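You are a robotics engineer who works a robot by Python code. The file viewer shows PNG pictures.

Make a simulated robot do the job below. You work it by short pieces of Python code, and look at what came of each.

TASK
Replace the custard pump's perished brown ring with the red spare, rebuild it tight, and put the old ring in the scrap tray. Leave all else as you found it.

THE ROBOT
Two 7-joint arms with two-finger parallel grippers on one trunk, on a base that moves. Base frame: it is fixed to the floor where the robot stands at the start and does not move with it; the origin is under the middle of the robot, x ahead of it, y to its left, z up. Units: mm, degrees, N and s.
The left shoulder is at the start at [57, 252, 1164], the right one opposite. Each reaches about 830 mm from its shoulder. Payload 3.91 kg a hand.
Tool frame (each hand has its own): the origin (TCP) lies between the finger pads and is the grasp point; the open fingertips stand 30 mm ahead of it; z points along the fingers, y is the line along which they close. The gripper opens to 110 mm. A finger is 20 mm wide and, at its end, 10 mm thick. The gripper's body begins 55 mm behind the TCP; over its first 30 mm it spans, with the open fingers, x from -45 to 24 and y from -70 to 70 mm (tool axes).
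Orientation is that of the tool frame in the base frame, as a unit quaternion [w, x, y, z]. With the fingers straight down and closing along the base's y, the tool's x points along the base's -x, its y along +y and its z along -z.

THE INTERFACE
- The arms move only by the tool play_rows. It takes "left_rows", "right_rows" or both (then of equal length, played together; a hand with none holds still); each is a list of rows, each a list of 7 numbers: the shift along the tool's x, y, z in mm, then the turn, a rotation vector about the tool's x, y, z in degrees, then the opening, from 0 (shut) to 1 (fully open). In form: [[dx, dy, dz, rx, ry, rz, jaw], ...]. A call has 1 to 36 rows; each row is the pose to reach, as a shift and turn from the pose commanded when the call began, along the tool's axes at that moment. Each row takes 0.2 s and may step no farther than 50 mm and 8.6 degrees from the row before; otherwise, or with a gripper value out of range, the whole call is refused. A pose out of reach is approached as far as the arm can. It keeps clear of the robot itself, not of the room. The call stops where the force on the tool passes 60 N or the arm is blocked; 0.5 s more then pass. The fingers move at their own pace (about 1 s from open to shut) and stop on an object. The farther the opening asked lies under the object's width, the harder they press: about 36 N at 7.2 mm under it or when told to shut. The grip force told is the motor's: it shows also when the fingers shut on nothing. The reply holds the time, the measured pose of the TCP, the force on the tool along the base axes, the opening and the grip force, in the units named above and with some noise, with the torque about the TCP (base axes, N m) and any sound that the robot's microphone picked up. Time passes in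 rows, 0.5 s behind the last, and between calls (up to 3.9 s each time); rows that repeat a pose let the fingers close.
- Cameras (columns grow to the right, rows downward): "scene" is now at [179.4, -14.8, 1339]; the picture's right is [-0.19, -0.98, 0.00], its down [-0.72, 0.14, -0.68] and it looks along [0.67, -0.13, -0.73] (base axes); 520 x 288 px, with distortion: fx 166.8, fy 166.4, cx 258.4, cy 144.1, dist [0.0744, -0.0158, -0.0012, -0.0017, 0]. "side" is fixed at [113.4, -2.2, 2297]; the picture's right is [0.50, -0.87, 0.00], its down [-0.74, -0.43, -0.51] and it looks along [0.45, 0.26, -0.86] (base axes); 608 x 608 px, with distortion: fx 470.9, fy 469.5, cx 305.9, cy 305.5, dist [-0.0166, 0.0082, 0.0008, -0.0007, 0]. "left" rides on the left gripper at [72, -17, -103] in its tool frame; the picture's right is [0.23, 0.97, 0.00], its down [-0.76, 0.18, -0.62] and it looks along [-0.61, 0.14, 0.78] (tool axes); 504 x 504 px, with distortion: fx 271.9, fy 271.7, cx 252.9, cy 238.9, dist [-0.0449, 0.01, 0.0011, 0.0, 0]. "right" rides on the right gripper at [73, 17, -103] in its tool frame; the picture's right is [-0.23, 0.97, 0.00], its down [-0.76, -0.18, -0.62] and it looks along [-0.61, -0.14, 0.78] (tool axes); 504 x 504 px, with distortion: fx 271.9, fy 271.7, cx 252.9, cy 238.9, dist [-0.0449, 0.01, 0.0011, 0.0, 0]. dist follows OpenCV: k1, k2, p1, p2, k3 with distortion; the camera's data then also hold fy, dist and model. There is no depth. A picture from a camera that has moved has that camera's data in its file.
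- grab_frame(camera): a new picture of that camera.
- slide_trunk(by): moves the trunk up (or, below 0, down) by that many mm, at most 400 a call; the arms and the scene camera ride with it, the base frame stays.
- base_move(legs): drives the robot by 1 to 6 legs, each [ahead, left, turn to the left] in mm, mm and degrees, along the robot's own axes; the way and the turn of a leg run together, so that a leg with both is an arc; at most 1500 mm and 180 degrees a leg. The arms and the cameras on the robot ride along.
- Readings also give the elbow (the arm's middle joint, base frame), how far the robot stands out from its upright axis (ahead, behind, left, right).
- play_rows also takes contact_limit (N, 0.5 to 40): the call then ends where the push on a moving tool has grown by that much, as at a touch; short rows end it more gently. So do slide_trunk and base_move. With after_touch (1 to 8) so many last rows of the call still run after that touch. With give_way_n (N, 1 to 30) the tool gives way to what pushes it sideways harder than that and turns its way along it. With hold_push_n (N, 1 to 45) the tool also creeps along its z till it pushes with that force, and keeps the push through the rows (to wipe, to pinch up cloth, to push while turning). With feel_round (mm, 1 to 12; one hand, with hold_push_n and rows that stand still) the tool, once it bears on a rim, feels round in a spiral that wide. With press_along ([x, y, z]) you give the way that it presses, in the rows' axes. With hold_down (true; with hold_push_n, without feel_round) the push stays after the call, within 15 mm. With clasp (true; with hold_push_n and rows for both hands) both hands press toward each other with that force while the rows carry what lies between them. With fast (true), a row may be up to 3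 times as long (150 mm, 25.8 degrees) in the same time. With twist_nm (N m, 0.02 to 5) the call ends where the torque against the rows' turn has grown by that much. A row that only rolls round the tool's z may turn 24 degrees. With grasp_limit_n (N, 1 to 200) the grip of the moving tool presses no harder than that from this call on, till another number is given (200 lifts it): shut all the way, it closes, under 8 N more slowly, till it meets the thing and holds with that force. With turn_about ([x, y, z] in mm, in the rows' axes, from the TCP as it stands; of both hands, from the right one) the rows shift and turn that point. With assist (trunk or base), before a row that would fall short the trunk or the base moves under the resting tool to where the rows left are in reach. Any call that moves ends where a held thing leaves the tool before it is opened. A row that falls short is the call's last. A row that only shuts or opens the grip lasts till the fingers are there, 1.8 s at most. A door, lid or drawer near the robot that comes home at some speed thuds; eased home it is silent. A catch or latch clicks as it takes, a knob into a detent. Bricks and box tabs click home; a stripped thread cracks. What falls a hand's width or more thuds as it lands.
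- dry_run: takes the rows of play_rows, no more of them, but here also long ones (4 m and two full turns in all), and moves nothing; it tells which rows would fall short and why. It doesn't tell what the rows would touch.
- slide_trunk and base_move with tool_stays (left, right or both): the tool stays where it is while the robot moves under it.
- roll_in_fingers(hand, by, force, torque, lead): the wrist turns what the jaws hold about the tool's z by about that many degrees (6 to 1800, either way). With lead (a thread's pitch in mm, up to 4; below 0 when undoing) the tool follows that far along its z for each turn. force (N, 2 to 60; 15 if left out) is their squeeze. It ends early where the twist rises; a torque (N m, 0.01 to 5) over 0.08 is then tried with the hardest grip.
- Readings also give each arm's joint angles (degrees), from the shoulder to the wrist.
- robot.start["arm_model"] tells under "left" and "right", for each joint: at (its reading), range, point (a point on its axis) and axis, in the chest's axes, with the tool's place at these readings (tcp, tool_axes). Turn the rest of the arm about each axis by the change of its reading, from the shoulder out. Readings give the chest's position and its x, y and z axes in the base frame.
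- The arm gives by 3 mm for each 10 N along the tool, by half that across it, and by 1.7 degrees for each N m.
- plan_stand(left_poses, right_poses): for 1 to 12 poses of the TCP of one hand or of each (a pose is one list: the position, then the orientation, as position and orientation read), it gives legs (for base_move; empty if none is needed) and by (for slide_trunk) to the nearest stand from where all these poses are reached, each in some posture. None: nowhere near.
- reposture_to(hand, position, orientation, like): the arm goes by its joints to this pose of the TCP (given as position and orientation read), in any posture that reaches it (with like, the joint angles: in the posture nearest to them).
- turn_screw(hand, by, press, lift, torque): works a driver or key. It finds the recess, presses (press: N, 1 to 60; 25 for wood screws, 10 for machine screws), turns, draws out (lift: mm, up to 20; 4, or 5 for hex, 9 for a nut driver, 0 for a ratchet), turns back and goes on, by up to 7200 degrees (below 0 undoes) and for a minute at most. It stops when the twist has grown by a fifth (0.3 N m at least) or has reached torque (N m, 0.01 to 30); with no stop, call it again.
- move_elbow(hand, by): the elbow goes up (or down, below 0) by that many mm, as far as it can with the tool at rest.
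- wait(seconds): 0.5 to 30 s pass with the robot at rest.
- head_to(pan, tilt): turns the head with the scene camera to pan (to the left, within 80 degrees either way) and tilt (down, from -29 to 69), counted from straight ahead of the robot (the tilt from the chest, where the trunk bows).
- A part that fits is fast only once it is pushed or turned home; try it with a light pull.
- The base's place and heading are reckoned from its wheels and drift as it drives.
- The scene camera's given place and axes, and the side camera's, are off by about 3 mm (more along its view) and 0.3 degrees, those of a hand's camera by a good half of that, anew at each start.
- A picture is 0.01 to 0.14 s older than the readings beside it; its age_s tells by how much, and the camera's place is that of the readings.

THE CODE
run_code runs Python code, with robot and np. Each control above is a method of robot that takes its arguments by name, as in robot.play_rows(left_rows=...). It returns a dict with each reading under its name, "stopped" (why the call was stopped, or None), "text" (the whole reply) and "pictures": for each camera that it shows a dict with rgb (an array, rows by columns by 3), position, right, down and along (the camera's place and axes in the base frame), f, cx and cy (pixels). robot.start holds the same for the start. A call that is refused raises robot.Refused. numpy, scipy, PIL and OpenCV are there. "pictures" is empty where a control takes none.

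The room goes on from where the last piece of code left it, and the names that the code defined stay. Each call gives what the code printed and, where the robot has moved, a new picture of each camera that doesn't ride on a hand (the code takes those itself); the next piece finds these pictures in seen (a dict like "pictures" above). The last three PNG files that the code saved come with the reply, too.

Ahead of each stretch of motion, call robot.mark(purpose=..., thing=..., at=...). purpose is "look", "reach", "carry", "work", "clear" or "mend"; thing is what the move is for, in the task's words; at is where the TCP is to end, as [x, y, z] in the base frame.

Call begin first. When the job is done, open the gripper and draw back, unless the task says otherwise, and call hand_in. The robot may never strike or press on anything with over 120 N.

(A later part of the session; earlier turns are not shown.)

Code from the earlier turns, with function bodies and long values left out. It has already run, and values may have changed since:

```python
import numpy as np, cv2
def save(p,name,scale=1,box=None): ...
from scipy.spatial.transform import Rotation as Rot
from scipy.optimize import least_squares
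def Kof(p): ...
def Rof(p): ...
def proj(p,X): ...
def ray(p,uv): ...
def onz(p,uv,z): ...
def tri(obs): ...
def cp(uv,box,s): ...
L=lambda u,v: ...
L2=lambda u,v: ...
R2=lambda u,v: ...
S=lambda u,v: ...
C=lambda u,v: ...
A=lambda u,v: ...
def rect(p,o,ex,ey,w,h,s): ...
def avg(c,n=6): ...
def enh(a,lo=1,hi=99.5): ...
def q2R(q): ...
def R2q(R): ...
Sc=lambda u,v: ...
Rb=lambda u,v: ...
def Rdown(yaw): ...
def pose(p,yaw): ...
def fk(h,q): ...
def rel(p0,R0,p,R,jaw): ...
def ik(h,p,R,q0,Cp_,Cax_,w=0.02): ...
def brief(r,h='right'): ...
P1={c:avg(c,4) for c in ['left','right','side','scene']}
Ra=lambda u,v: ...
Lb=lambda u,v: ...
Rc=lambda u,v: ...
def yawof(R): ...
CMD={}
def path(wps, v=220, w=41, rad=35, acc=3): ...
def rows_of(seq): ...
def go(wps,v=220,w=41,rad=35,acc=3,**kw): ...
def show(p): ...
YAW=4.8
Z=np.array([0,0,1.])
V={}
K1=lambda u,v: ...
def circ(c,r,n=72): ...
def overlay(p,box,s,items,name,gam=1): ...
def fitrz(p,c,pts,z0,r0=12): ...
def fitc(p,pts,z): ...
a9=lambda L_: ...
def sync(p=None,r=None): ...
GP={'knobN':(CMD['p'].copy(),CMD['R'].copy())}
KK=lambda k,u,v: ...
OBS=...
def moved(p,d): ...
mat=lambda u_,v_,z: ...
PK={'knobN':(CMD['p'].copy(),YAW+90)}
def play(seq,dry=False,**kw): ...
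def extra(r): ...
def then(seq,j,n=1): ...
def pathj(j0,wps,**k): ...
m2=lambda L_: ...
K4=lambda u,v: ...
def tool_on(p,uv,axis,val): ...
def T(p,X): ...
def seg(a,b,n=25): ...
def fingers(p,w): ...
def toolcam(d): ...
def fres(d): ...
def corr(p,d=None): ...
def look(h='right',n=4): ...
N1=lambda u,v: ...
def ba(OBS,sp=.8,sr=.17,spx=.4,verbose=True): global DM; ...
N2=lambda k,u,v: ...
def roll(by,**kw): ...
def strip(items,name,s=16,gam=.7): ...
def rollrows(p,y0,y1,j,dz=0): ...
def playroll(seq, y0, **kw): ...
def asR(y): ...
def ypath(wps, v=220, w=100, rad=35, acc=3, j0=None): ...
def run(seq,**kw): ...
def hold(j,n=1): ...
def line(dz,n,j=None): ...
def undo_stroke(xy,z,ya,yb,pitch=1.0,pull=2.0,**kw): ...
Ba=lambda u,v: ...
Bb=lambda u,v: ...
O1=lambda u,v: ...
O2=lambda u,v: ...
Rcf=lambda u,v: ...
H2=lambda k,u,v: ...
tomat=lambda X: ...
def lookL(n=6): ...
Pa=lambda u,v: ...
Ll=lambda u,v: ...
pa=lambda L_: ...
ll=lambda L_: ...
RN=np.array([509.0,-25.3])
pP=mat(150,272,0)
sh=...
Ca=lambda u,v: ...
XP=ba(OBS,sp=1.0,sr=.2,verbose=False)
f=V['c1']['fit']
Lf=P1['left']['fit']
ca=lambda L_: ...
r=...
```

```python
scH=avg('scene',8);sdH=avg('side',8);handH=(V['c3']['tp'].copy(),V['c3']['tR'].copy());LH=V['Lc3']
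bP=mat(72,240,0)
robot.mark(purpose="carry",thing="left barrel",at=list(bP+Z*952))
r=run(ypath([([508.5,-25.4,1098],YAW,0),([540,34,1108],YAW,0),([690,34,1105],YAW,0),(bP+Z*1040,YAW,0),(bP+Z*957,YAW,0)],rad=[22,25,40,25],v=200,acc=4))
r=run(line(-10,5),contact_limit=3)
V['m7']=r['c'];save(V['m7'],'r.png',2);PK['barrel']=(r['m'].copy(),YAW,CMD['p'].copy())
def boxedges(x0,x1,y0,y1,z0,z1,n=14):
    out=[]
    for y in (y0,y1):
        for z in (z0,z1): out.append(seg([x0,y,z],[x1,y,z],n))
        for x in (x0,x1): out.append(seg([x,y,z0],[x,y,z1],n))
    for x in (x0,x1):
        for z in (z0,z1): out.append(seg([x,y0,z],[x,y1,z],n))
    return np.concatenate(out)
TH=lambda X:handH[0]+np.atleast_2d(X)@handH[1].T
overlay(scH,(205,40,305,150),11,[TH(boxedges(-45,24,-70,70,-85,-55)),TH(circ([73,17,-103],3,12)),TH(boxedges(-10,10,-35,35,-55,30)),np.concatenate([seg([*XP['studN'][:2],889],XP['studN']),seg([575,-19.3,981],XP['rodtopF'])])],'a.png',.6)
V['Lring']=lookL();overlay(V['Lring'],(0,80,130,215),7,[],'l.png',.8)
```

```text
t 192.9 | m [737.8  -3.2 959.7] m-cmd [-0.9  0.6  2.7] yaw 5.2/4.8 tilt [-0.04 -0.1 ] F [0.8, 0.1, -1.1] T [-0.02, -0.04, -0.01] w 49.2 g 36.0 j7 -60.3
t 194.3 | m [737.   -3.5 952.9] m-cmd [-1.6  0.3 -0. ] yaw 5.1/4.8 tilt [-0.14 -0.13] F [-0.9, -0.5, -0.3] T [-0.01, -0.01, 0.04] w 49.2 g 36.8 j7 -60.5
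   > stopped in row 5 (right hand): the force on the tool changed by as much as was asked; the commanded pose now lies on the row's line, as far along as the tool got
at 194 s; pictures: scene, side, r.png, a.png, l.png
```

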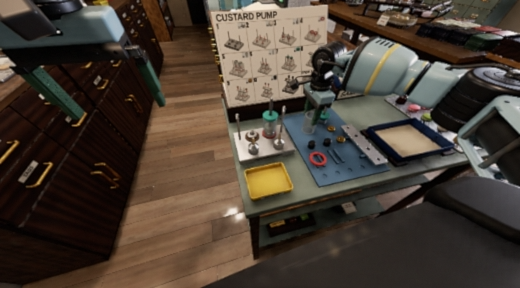

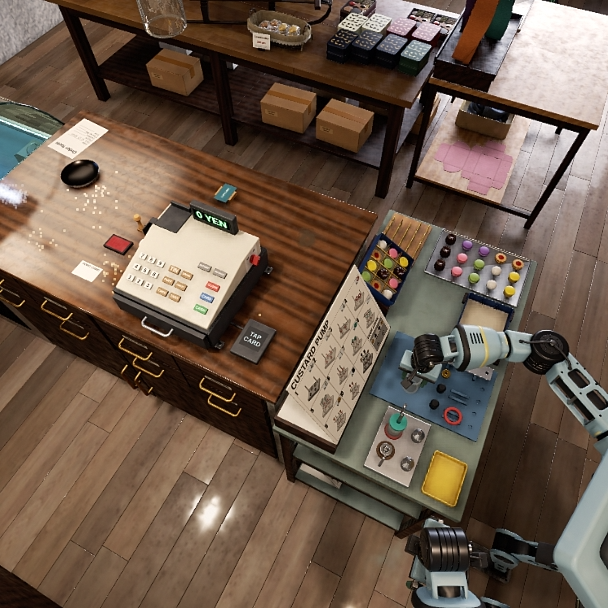

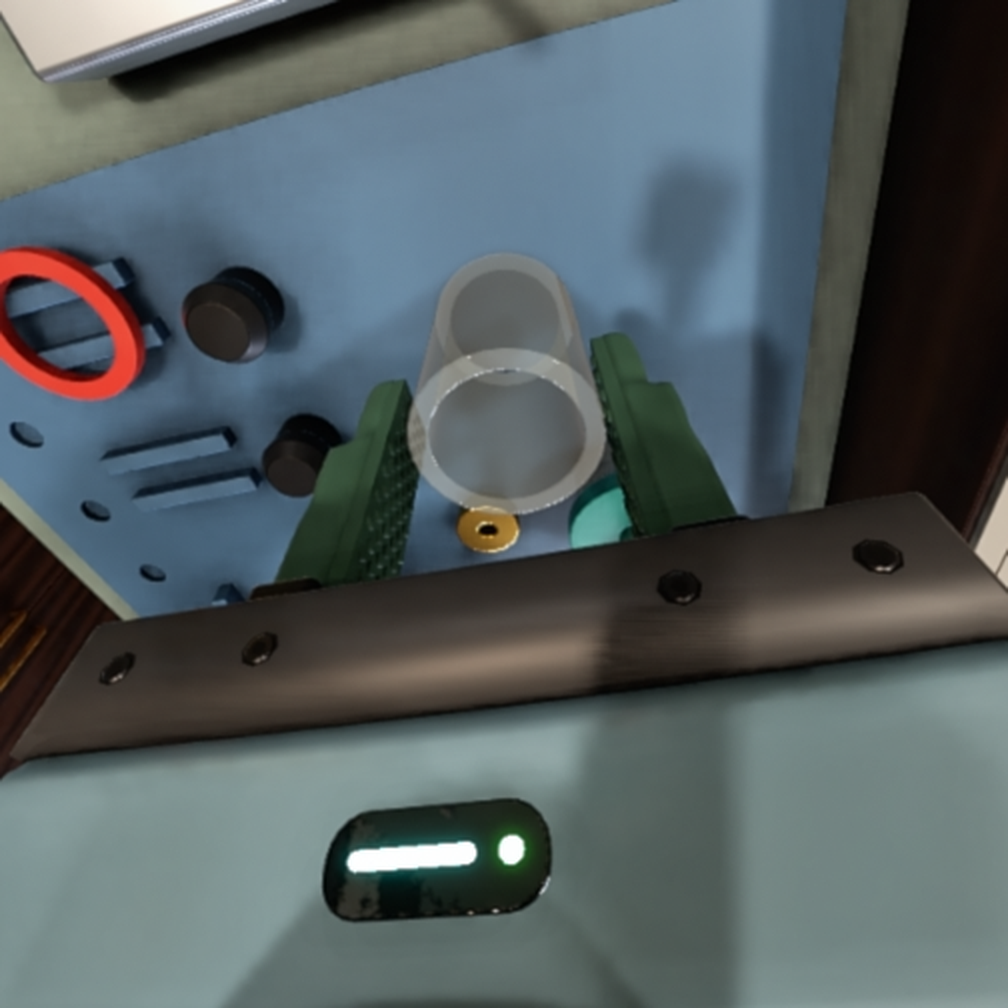

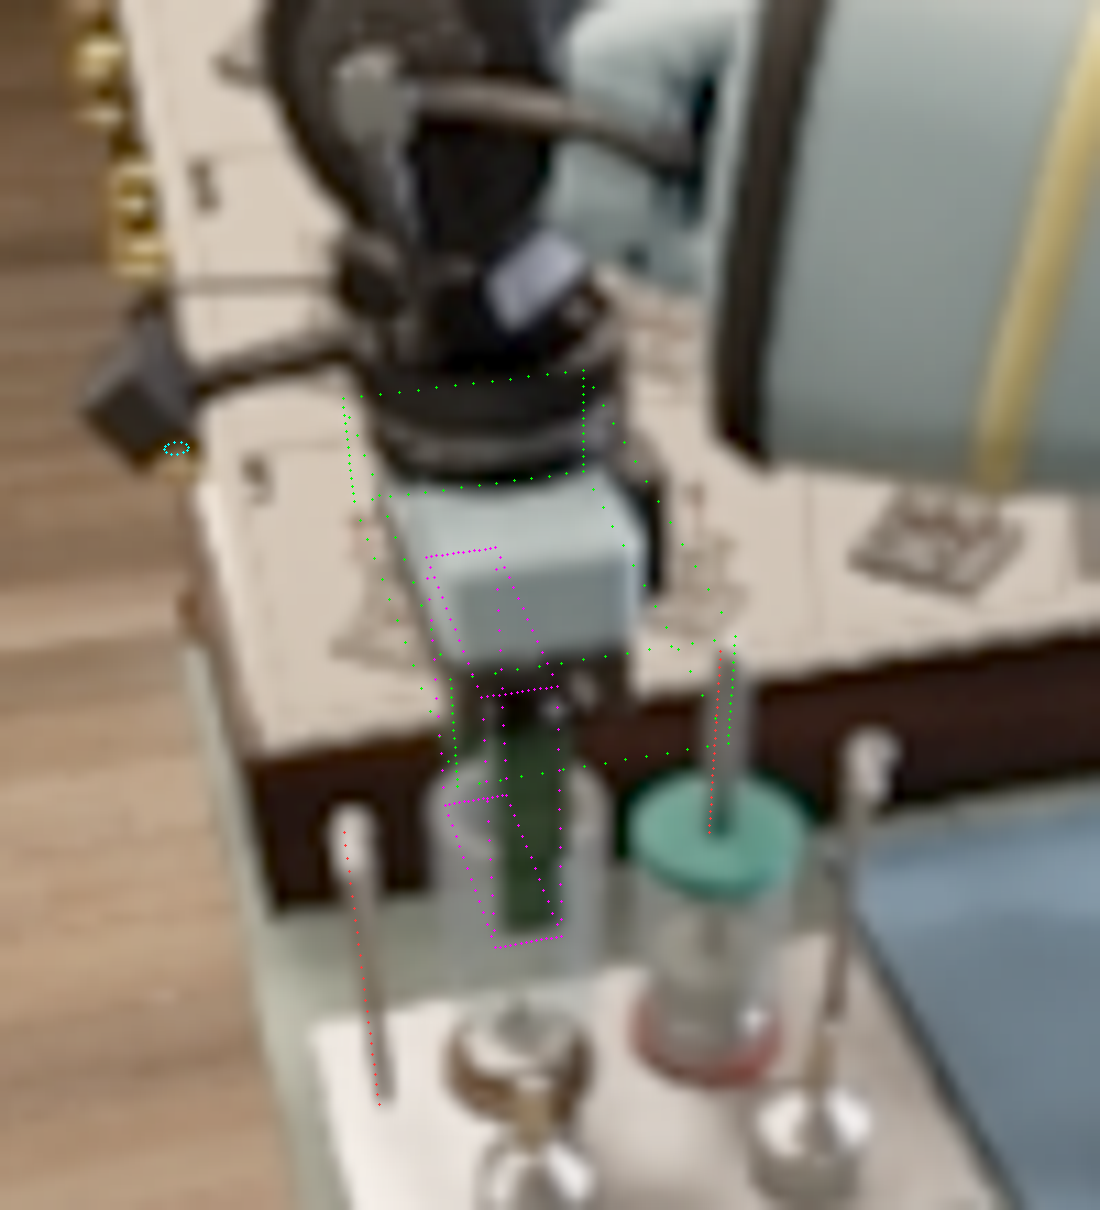

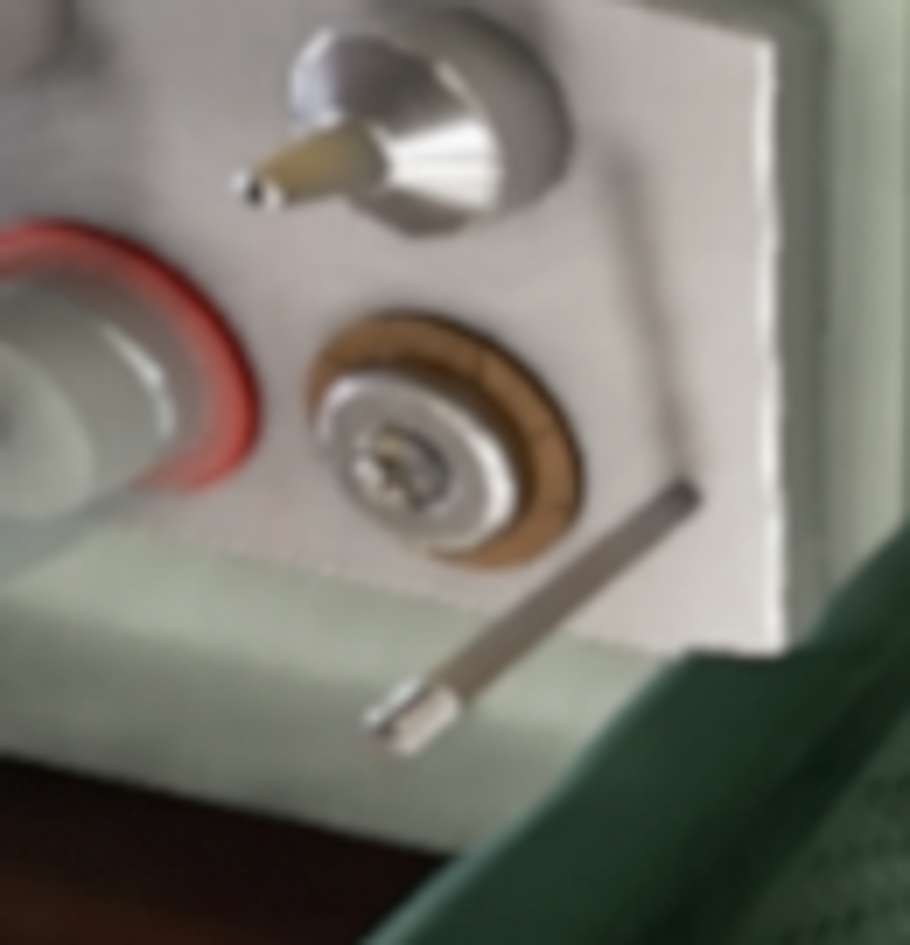

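```python
TILT=-6.5
def Rt(y,t=TILT): return Rdown(y)@Rot.from_euler('y',t,degrees=True).as_matrix()
def tipP(F,R): return np.array(F,float)-30*R[:,2]
def runR(seq,**kw):
    p0=CMD['p'].copy();rows=rows_of(seq)
    if kw.pop('dry',False): print(len(rows),robot.dry_run(right_rows=rows)['text']);return
    r=robot.play_rows(right_rows=rows,**kw)
    c=look();m=(2*c['tp']+np.array(r['right_position']))/3;r['m']=m;r['c']=c
    CMD['p']=np.array(seq[-1][0],float);CMD['R']=asR(seq[-1][1]);CMD['j']=seq[-1][2]
    if r['stopped']:
        import re
        k=re.search(r'row (\d+)',r['stopped']);k=int(k.group(1)) if k else len(seq)
        pts=[p0]+[np.array(s[0],float) for s in seq[:k]];best=None
        for a,b in zip(pts[:-1],pts[1:]):
            d=b-a;t=np.clip((m-a)@d/max(d@d,1e-9),0,1);x=a+t*d
            if best is None or np.linalg.norm(x-m)<np.linalg.norm(best-m): best=x
        CMD['p']=best;CMD['j']=seq[k-1][2];CMD['R']=asR(seq[k-1][1])
    CMD['y']=yawof(CMD['R'])
    print('t',r['time_s'],'| m',m.round(1),'m-cmd',(m-CMD['p']).round(1),'tip',(m+30*c['tR'][:,2]).round(1),'rot err',Rot.from_matrix(c['tR']@CMD['R'].T).as_rotvec(degrees=True).round(2),'F',r['right_contact_force'],'T',r['right_torque'],'w',r['right_grip_width'],'g',r['right_grasp_force'],'j7',r['right_joint angles'][6])
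    extra(r);return r
def holdR(j,n=1): return [(CMD['p'].copy(),CMD['R'],j)]*n
def lineR(dz,n,j=None):
    p0=CMD['p'].copy();return [(p0+np.array([0,0,dz*(i+1)/n]),CMD['R'],CMD['j'] if j is None else j) for i in range(n)]
SP=np.array([509.1,-25.7]);R5=Rt(YAW)
print(R5[:,2])
robot.mark(purpose="reach",thing="old brown ring",at=list(tipP([*SP,890.5],R5)))
seq=holdR(64)+pathj(64,[(bP+Z*1092,YAW,66),([600,-18,1096],Rt(YAW,-4),66),(tipP([*SP,1062],R5),R5,66),(tipP([*SP,915],R5),R5,66)],rad=24,acc=4)
runR(seq,dry=True)
r=runR(seq);V['g1']=r['c']
overlay(V['g1'],(60,0,420,300),3,[circ([*SP,894],26.7),np.array([XP[k] for k in ('nozN','bNR','studN','bNL','footN')])],'r.png',.9)
overlay(avg('scene',8),(205,55,305,160),11,[],'c.png',.6)
print(r['right_elbow'])
```

```text
[ 0.11280619  0.0094726  -0.99357186]
16 every row is in reach
t 198.2 | m [504.6 -26.4 945. ] m-cmd [-1.1 -0.4  0.2] tip [507.9 -26.2 915.2] rot err [-0.18  0.11  0.23] F [0.6, 0.2, -0.4] T [-0.03, -0.01, 0.0] w 66.0 g 0.1 j7 -37.2
[726.9, -215.4, 1148.9]
at 198 s; pictures: scene, side, r.png, c.png
```

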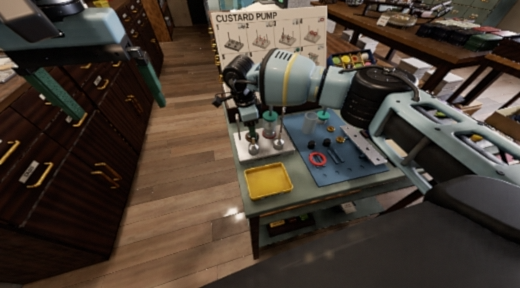

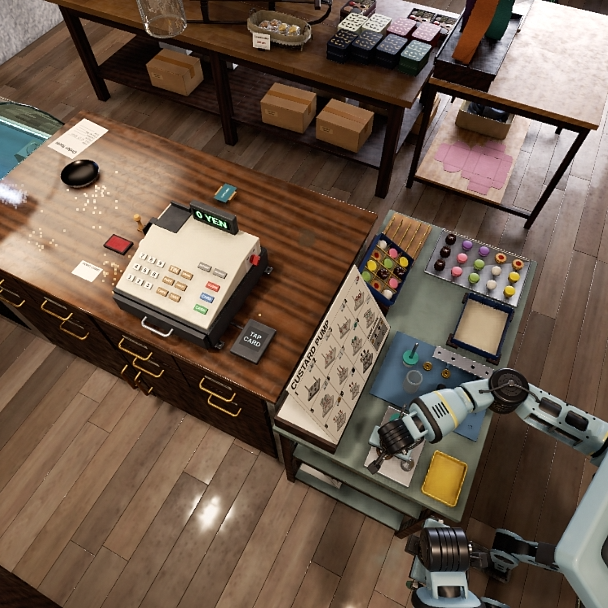

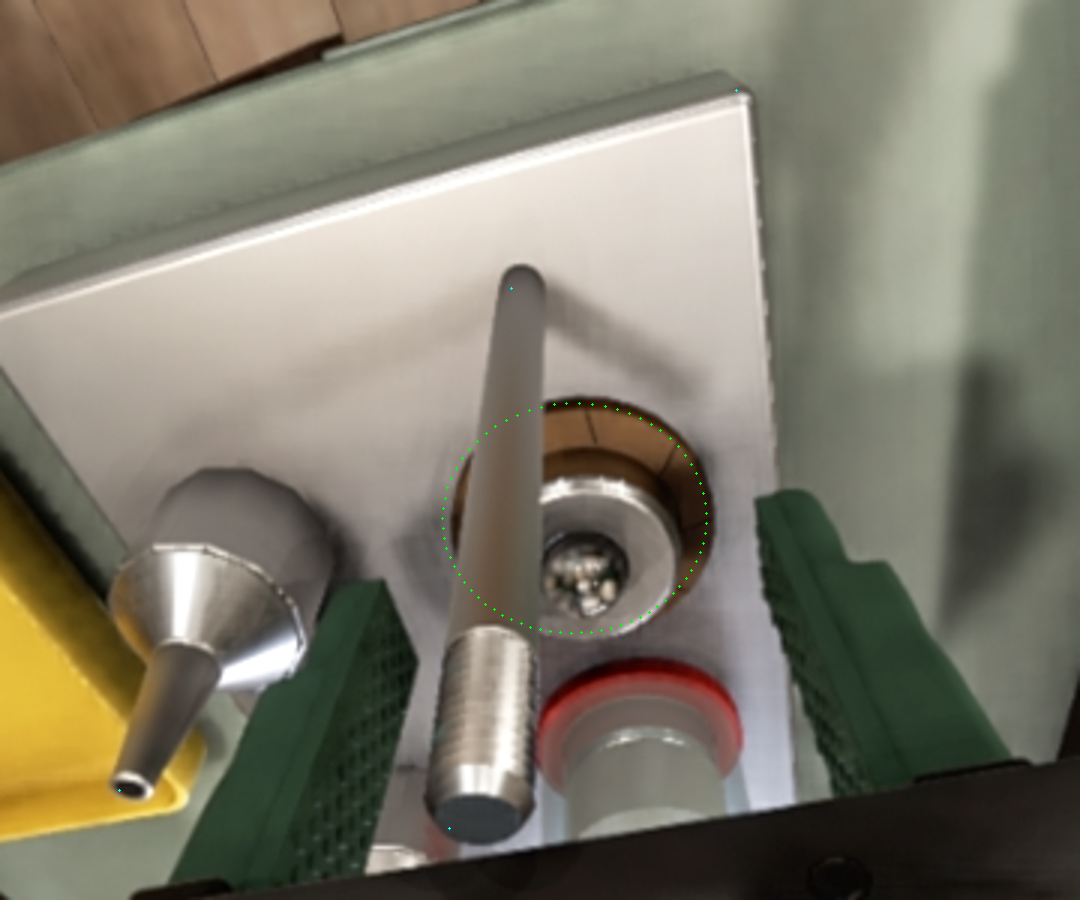

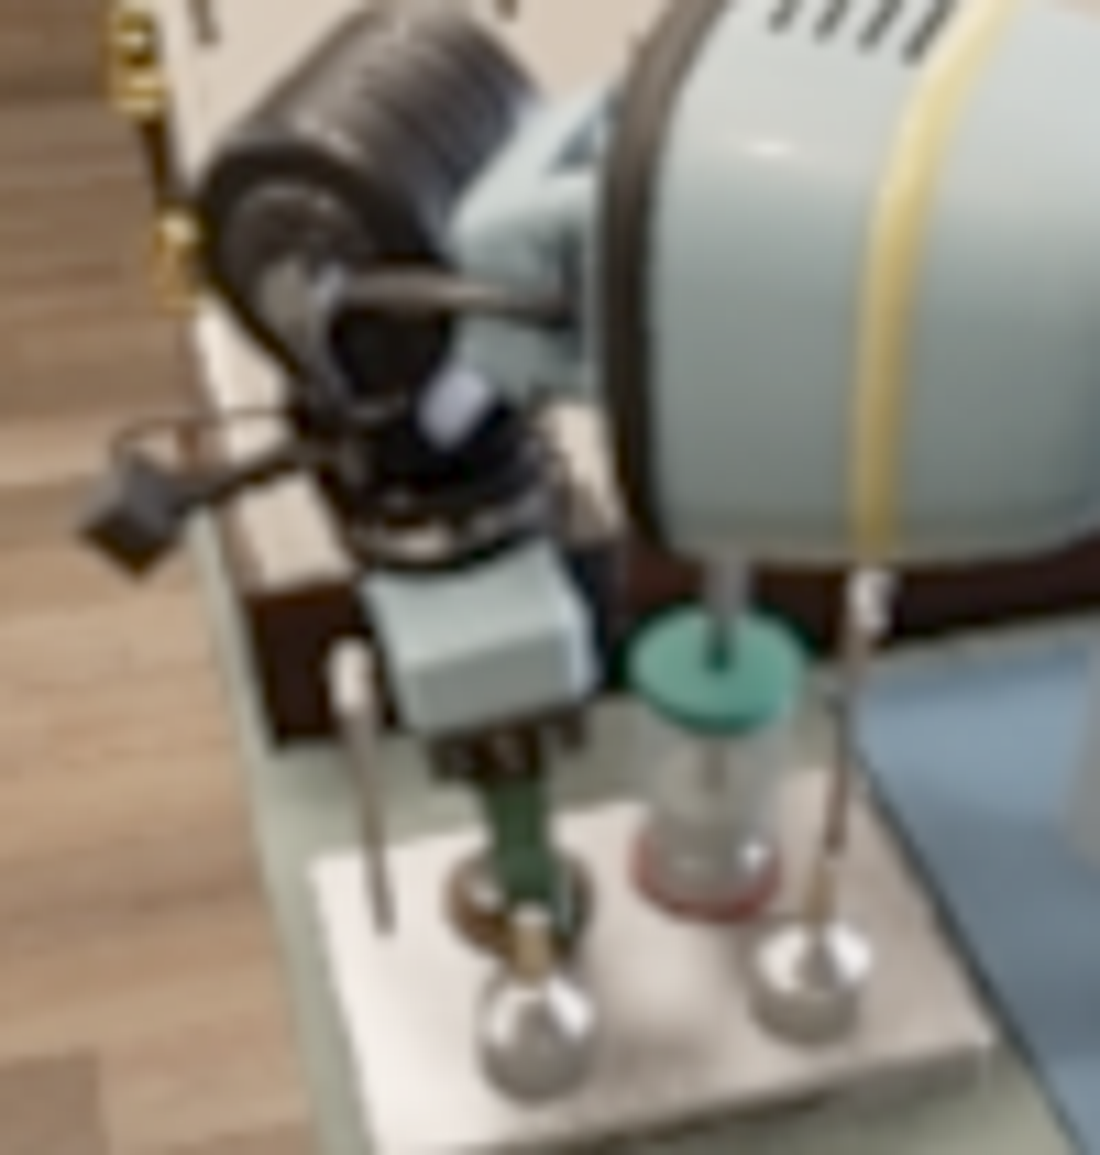

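```python
Ga=lambda k,u,v:(V[k],cp((u,v),(60,0),3))
def pnp(p,obs,sp=1.3,sr=.22,spx=.6):
    f=lambda d:np.concatenate([(proj(moved(p,d),XP[n])[0]-uv)/(spx*max(1,120/np.linalg.norm(XP[n]-p['position']))) for n,uv in obs.items()]+[d[:3]/sp,d[3:]/sr])
    r=least_squares(f,np.zeros(6));d=r.x;q=moved(p,d);q['tp']=p['tp']+d[:3];q['tR']=Rot.from_rotvec(np.radians(d[3:])).as_matrix()@p['tR']
    print('pnp shift',d.round(2),'res',r.fun[:-6].round(1),'TCP',q['tp'].round(1),'minus cmd',(q['tp']-CMD['p']).round(1),'tip',(q['tp']+30*q['tR'][:,2]).round(1));return q
f=pnp(V['g1'],{'studN':Ga('g1',480,818)[1],'nozN':Ga('g1',131,787)[1],'footN':Ga('g1',522,289)[1]})
ga=lambda L_:[cp(uv,(60,0),3) for uv in L_]
for z in (893,895): print(z,'ring top',fitc(f,ga([(585,404),(455,505),(712,515),(670,435),(680,598)]),z))
print('ring bottom',fitrz(f,SP,ga([(585,396),(640,408)]),889,26.7))
for z in (903,905,907): print(z,'boss',fitc(f,ga([(590,492),(672,560),(590,632),(645,510),(645,615)]),z))
overlay(f,(150,100,330,240),7,[circ([*SP,894],26.7),circ([*SP,888.5],26.7),circ([*SP,905],17)],'a.png',.8)
```

```text
pnp shift [-0.41 -1.78  0.63  0.1   0.13  0.11] res [-0.5  0.4  0.4 -0.1 -0.2 -0.4] TCP [504.1 -27.6 945.6] minus cmd [-1.6 -1.6  0.8] tip [507.3 -27.3 915.7]
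893 ring top (array([510.47, -25.75,  26.92]), np.float64(0.48))
895 ring top (array([509.23, -25.64,  26.55]), np.float64(0.47))
ring bottom (array([ 25.7, 888.7]), array([0., 0.]))
903 boss (array([512.31, -25.09,  16.58]), np.float64(0.28))
905 boss (array([510.95, -24.98,  16.33]), np.float64(0.27))
907 boss (array([509.59, -24.87,  16.09]), np.float64(0.27))
at 198 s; pictures: a.png
```

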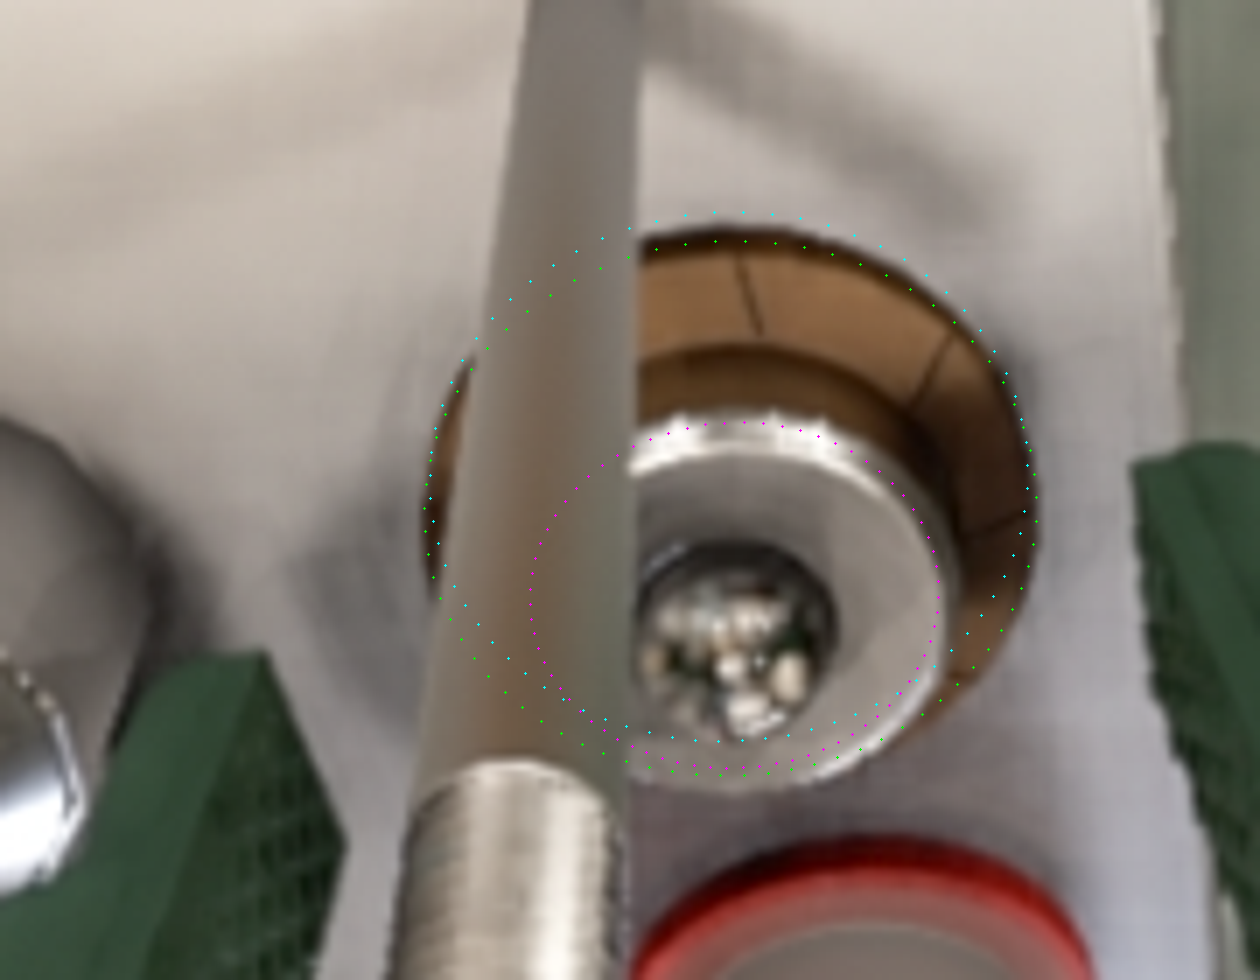

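```python
p0=CMD['p']+np.array([1.6,1.4,0])
seq=[(p0+Z*dz,R5,62) for dz in (-5,-10,-15,-19,-22,-24,-26,-28,-30)]
r=runR(seq,contact_limit=3);V['g2']=r['c']
overlay(V['g2'],(60,0,420,300),3,[],'a.png',.9)
overlay(avg('scene',8),(205,55,305,160),11,[],'c.png',.6)
```

```text
t 200.4 | m [507.4 -23.9 921.6] m-cmd [0.1 0.7 0. ] tip [510.7 -23.7 891.8] rot err [-0.17  0.1   0.33] F [-0.6, 0.0, 0.3] T [0.05, -0.01, 0.02] w 62.0 g 0.0 j7 -37.9
   > stopped in row 8 (right hand): the force on the tool changed by as much as was asked; the commanded pose now lies on the row's line, as far along as the tool got
at 200 s; pictures: scene, side, a.png, c.png
```

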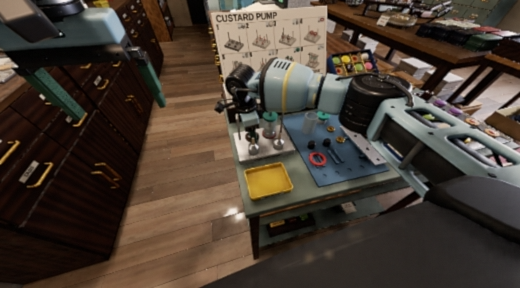

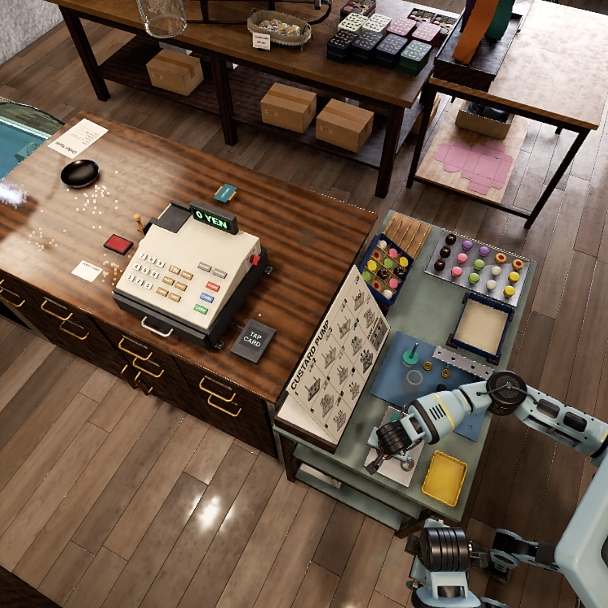

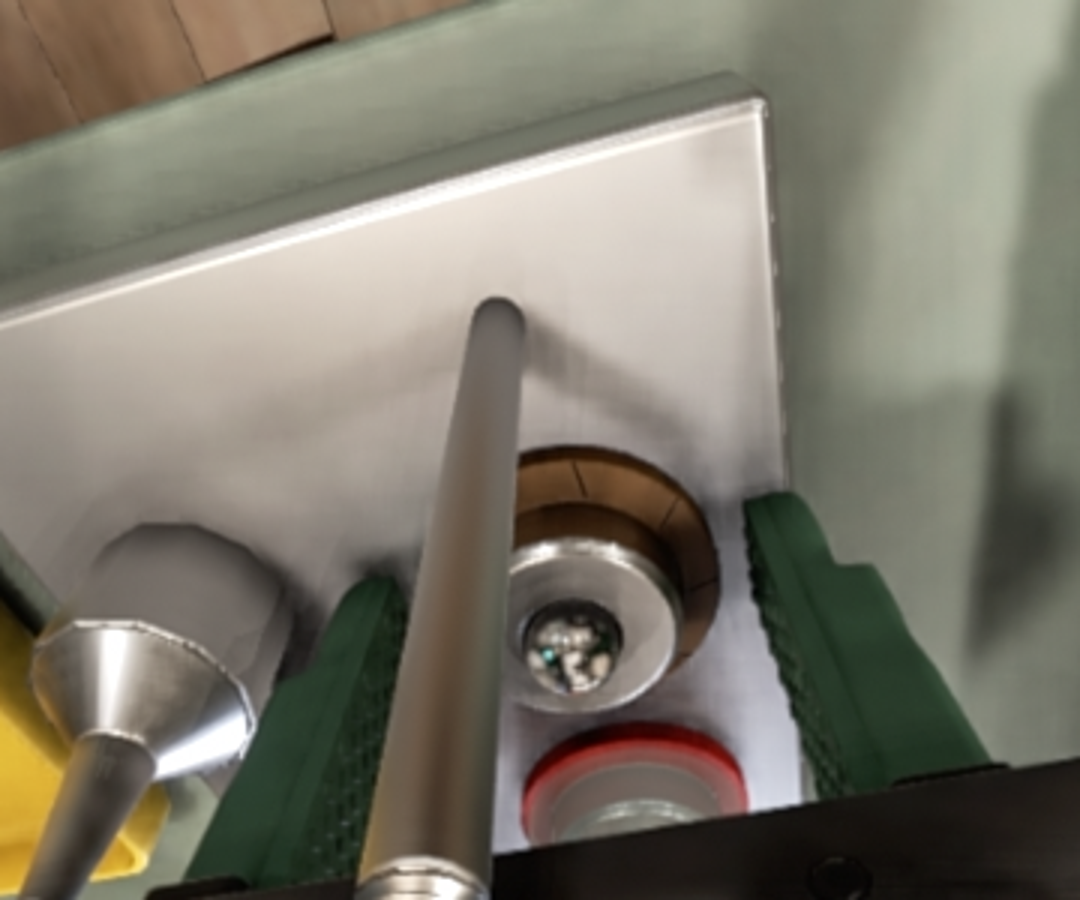

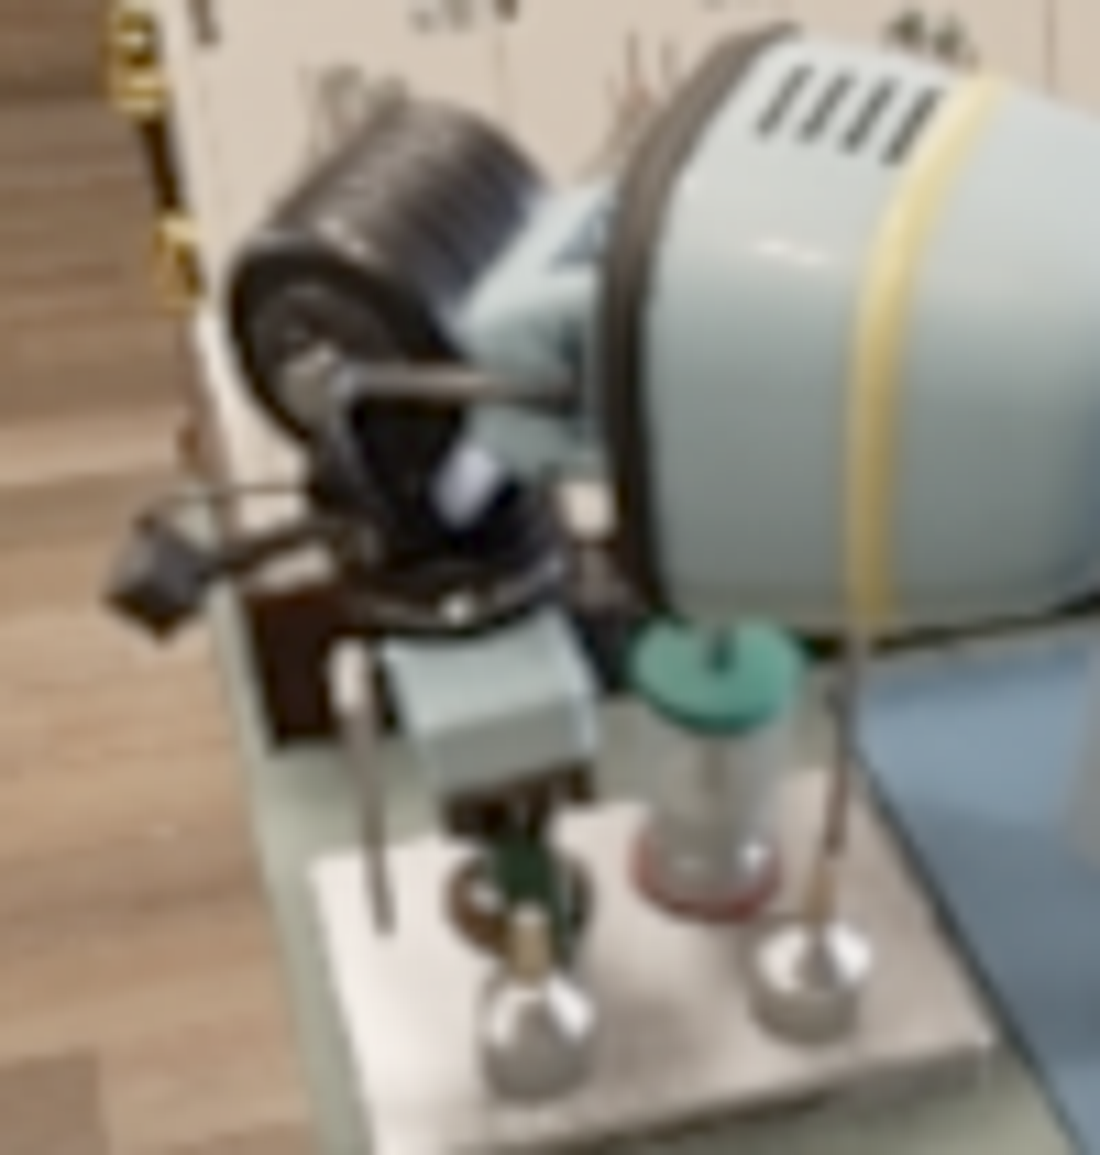

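```python
r=runR(holdR(0,1),grasp_limit_n=25);V['g3']=r['c'];GP['ring']=(CMD['p'].copy(),r['m'].copy())
overlay(V['g3'],(60,0,420,300),3,[],'a.png',.9)
if 48<r['right_grip_width']<56:
    robot.mark(purpose="carry",thing="old brown ring",at=list(CMD['p']+Z*26))
    r=runR(lineR(26,6),contact_limit=10);V['g4']=r['c']
    overlay(V['g4'],(60,0,420,300),3,[],'r.png',.9)
    V['Lg4']=lookL();overlay(V['Lg4'],(0,80,130,215),7,[],'l.png',.8)
```

```text
t 201.7 | m [507.3 -24.  921.6] m-cmd [-0.   0.6 -0. ] tip [510.6 -23.8 891.8] rot err [-0.17  0.1   0.35] F [1.2, -0.8, 0.4] T [0.0, -0.02, 0.0] w 53.0 g 21.3 j7 -37.9
t 203.3 | m [506.6 -25.9 946.5] m-cmd [-0.7 -1.3 -1.1] tip [509.9 -25.7 916.7] rot err [-0.18  0.18  0.25] F [-0.4, 0.4, -0.1] T [-0.02, 0.04, 0.01] w 53.0 g 21.3 j7 -37.5
at 203 s; pictures: scene, side, a.png, r.png, l.png
```

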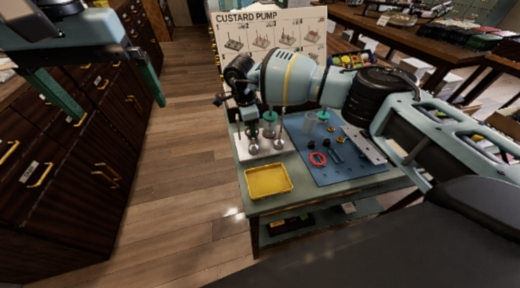

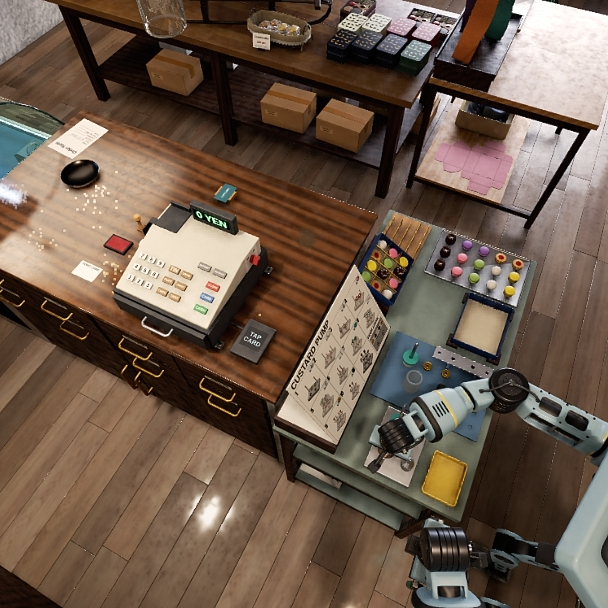

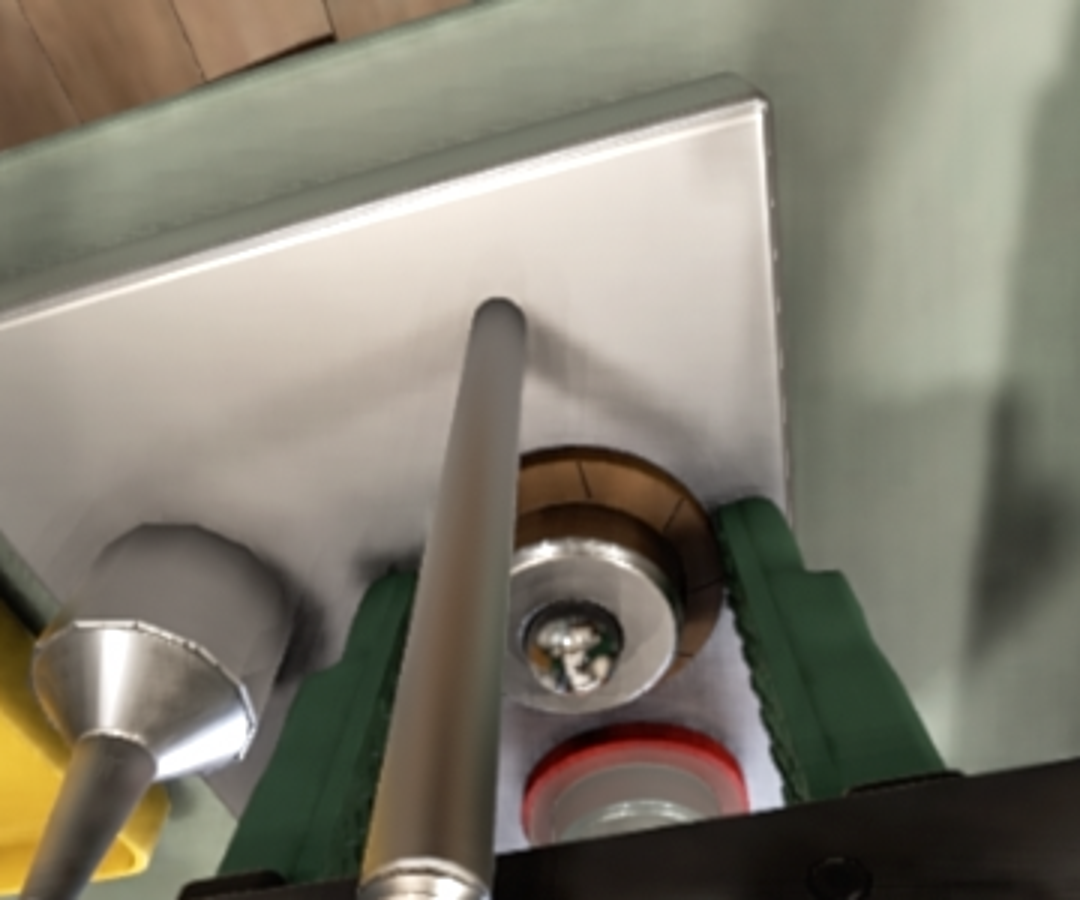

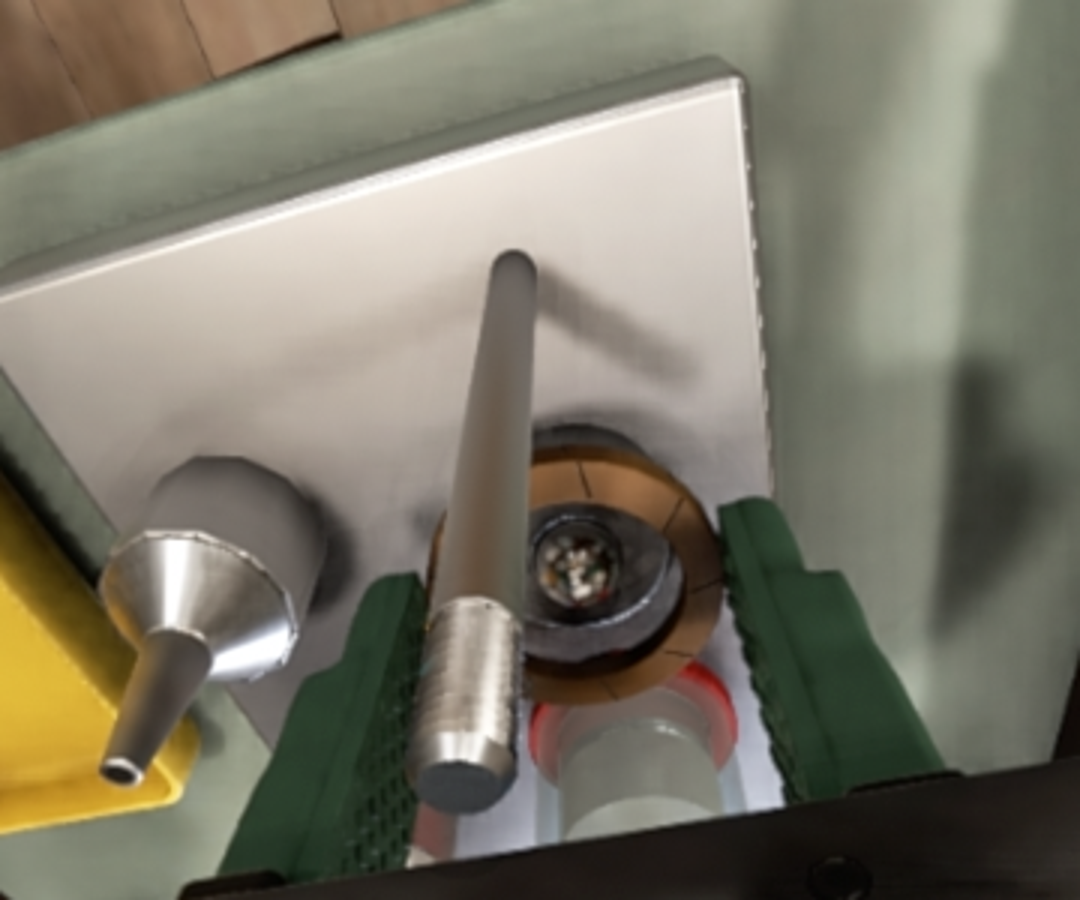

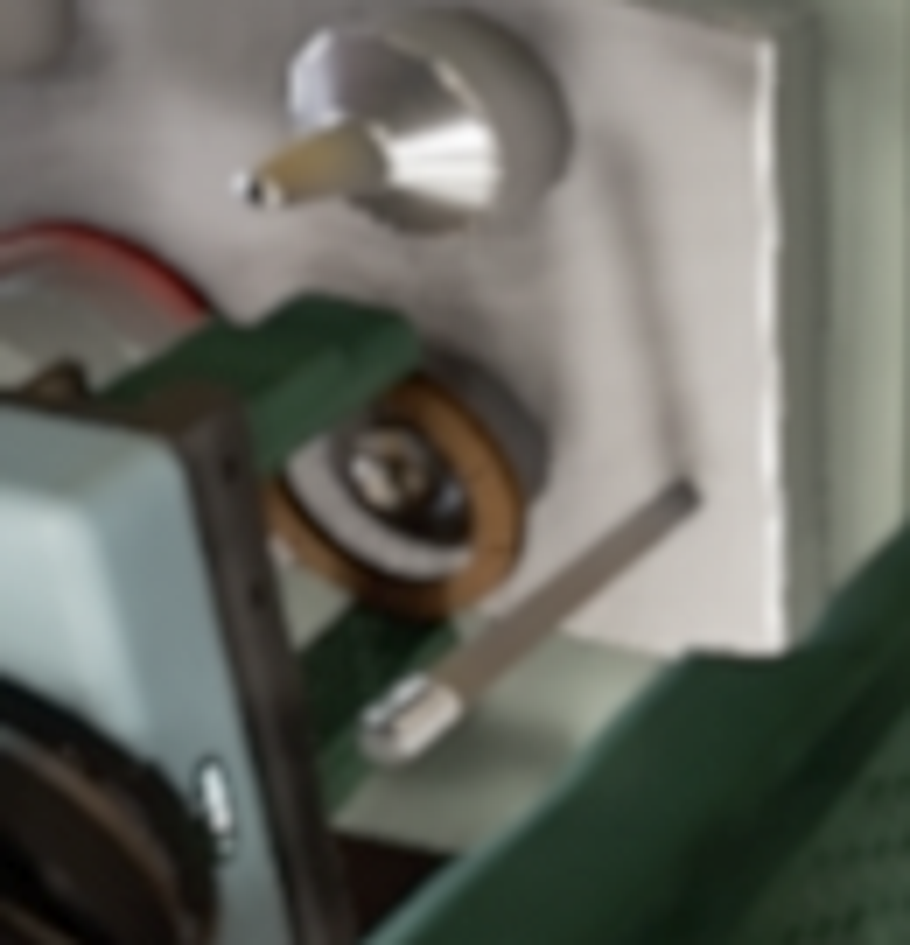

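```python
R95=Rt(YAW+90);OR=np.array([789.0,-150.6])
robot.mark(purpose="carry",thing="old brown ring",at=list(tipP([*OR,876],R95)))
p0=CMD['p'].copy()
seq=path([([p0[0],p0[1],1090],R5,0),([640,-110,1085],Rt(45),0),(tipP([*OR,990],Rt(85)),Rt(85),0),(tipP([*OR,930],R95),R95,0),(tipP([*OR,881],R95),R95,0)],rad=35,acc=4)
runR(seq,dry=True)
r=runR(seq)
r=runR(lineR(-10,5),contact_limit=2.5);V['m8']=r['c'];save(V['m8'],'r.png',2);PK['old']=(r['m'].copy(),CMD['p'].copy())
V['Lboss']=lookL();overlay(V['Lboss'],(0,80,130,215),7,[],'l.png',.8)
```

```text
19 every row is in reach
t 207.6 | m [ 788.3 -152.7  909.2] m-cmd [-0.9  1.3 -1.6] tip [ 788.  -149.5  879.4] rot err [-0.36  0.12  0.17] F [-0.5, 0.3, 0.4] T [0.0, -0.02, -0.02] w 53.0 g 21.3 j7 -135.7
t 208.7 | m [ 788.4 -152.9  907.2] m-cmd [-0.9  1.1  0. ] tip [ 788.  -149.7  877.4] rot err [-0.32  0.15  0.16] F [0.2, 0.4, 0.4] T [-0.01, 0.01, 0.02] w 53.0 g 21.1 j7 -135.7
   > stopped in row 3 (right hand): the force on the tool changed by as much as was asked; the commanded pose now lies on the row's line, as far along as the tool got
at 209 s; pictures: scene, side, r.png, l.png
```

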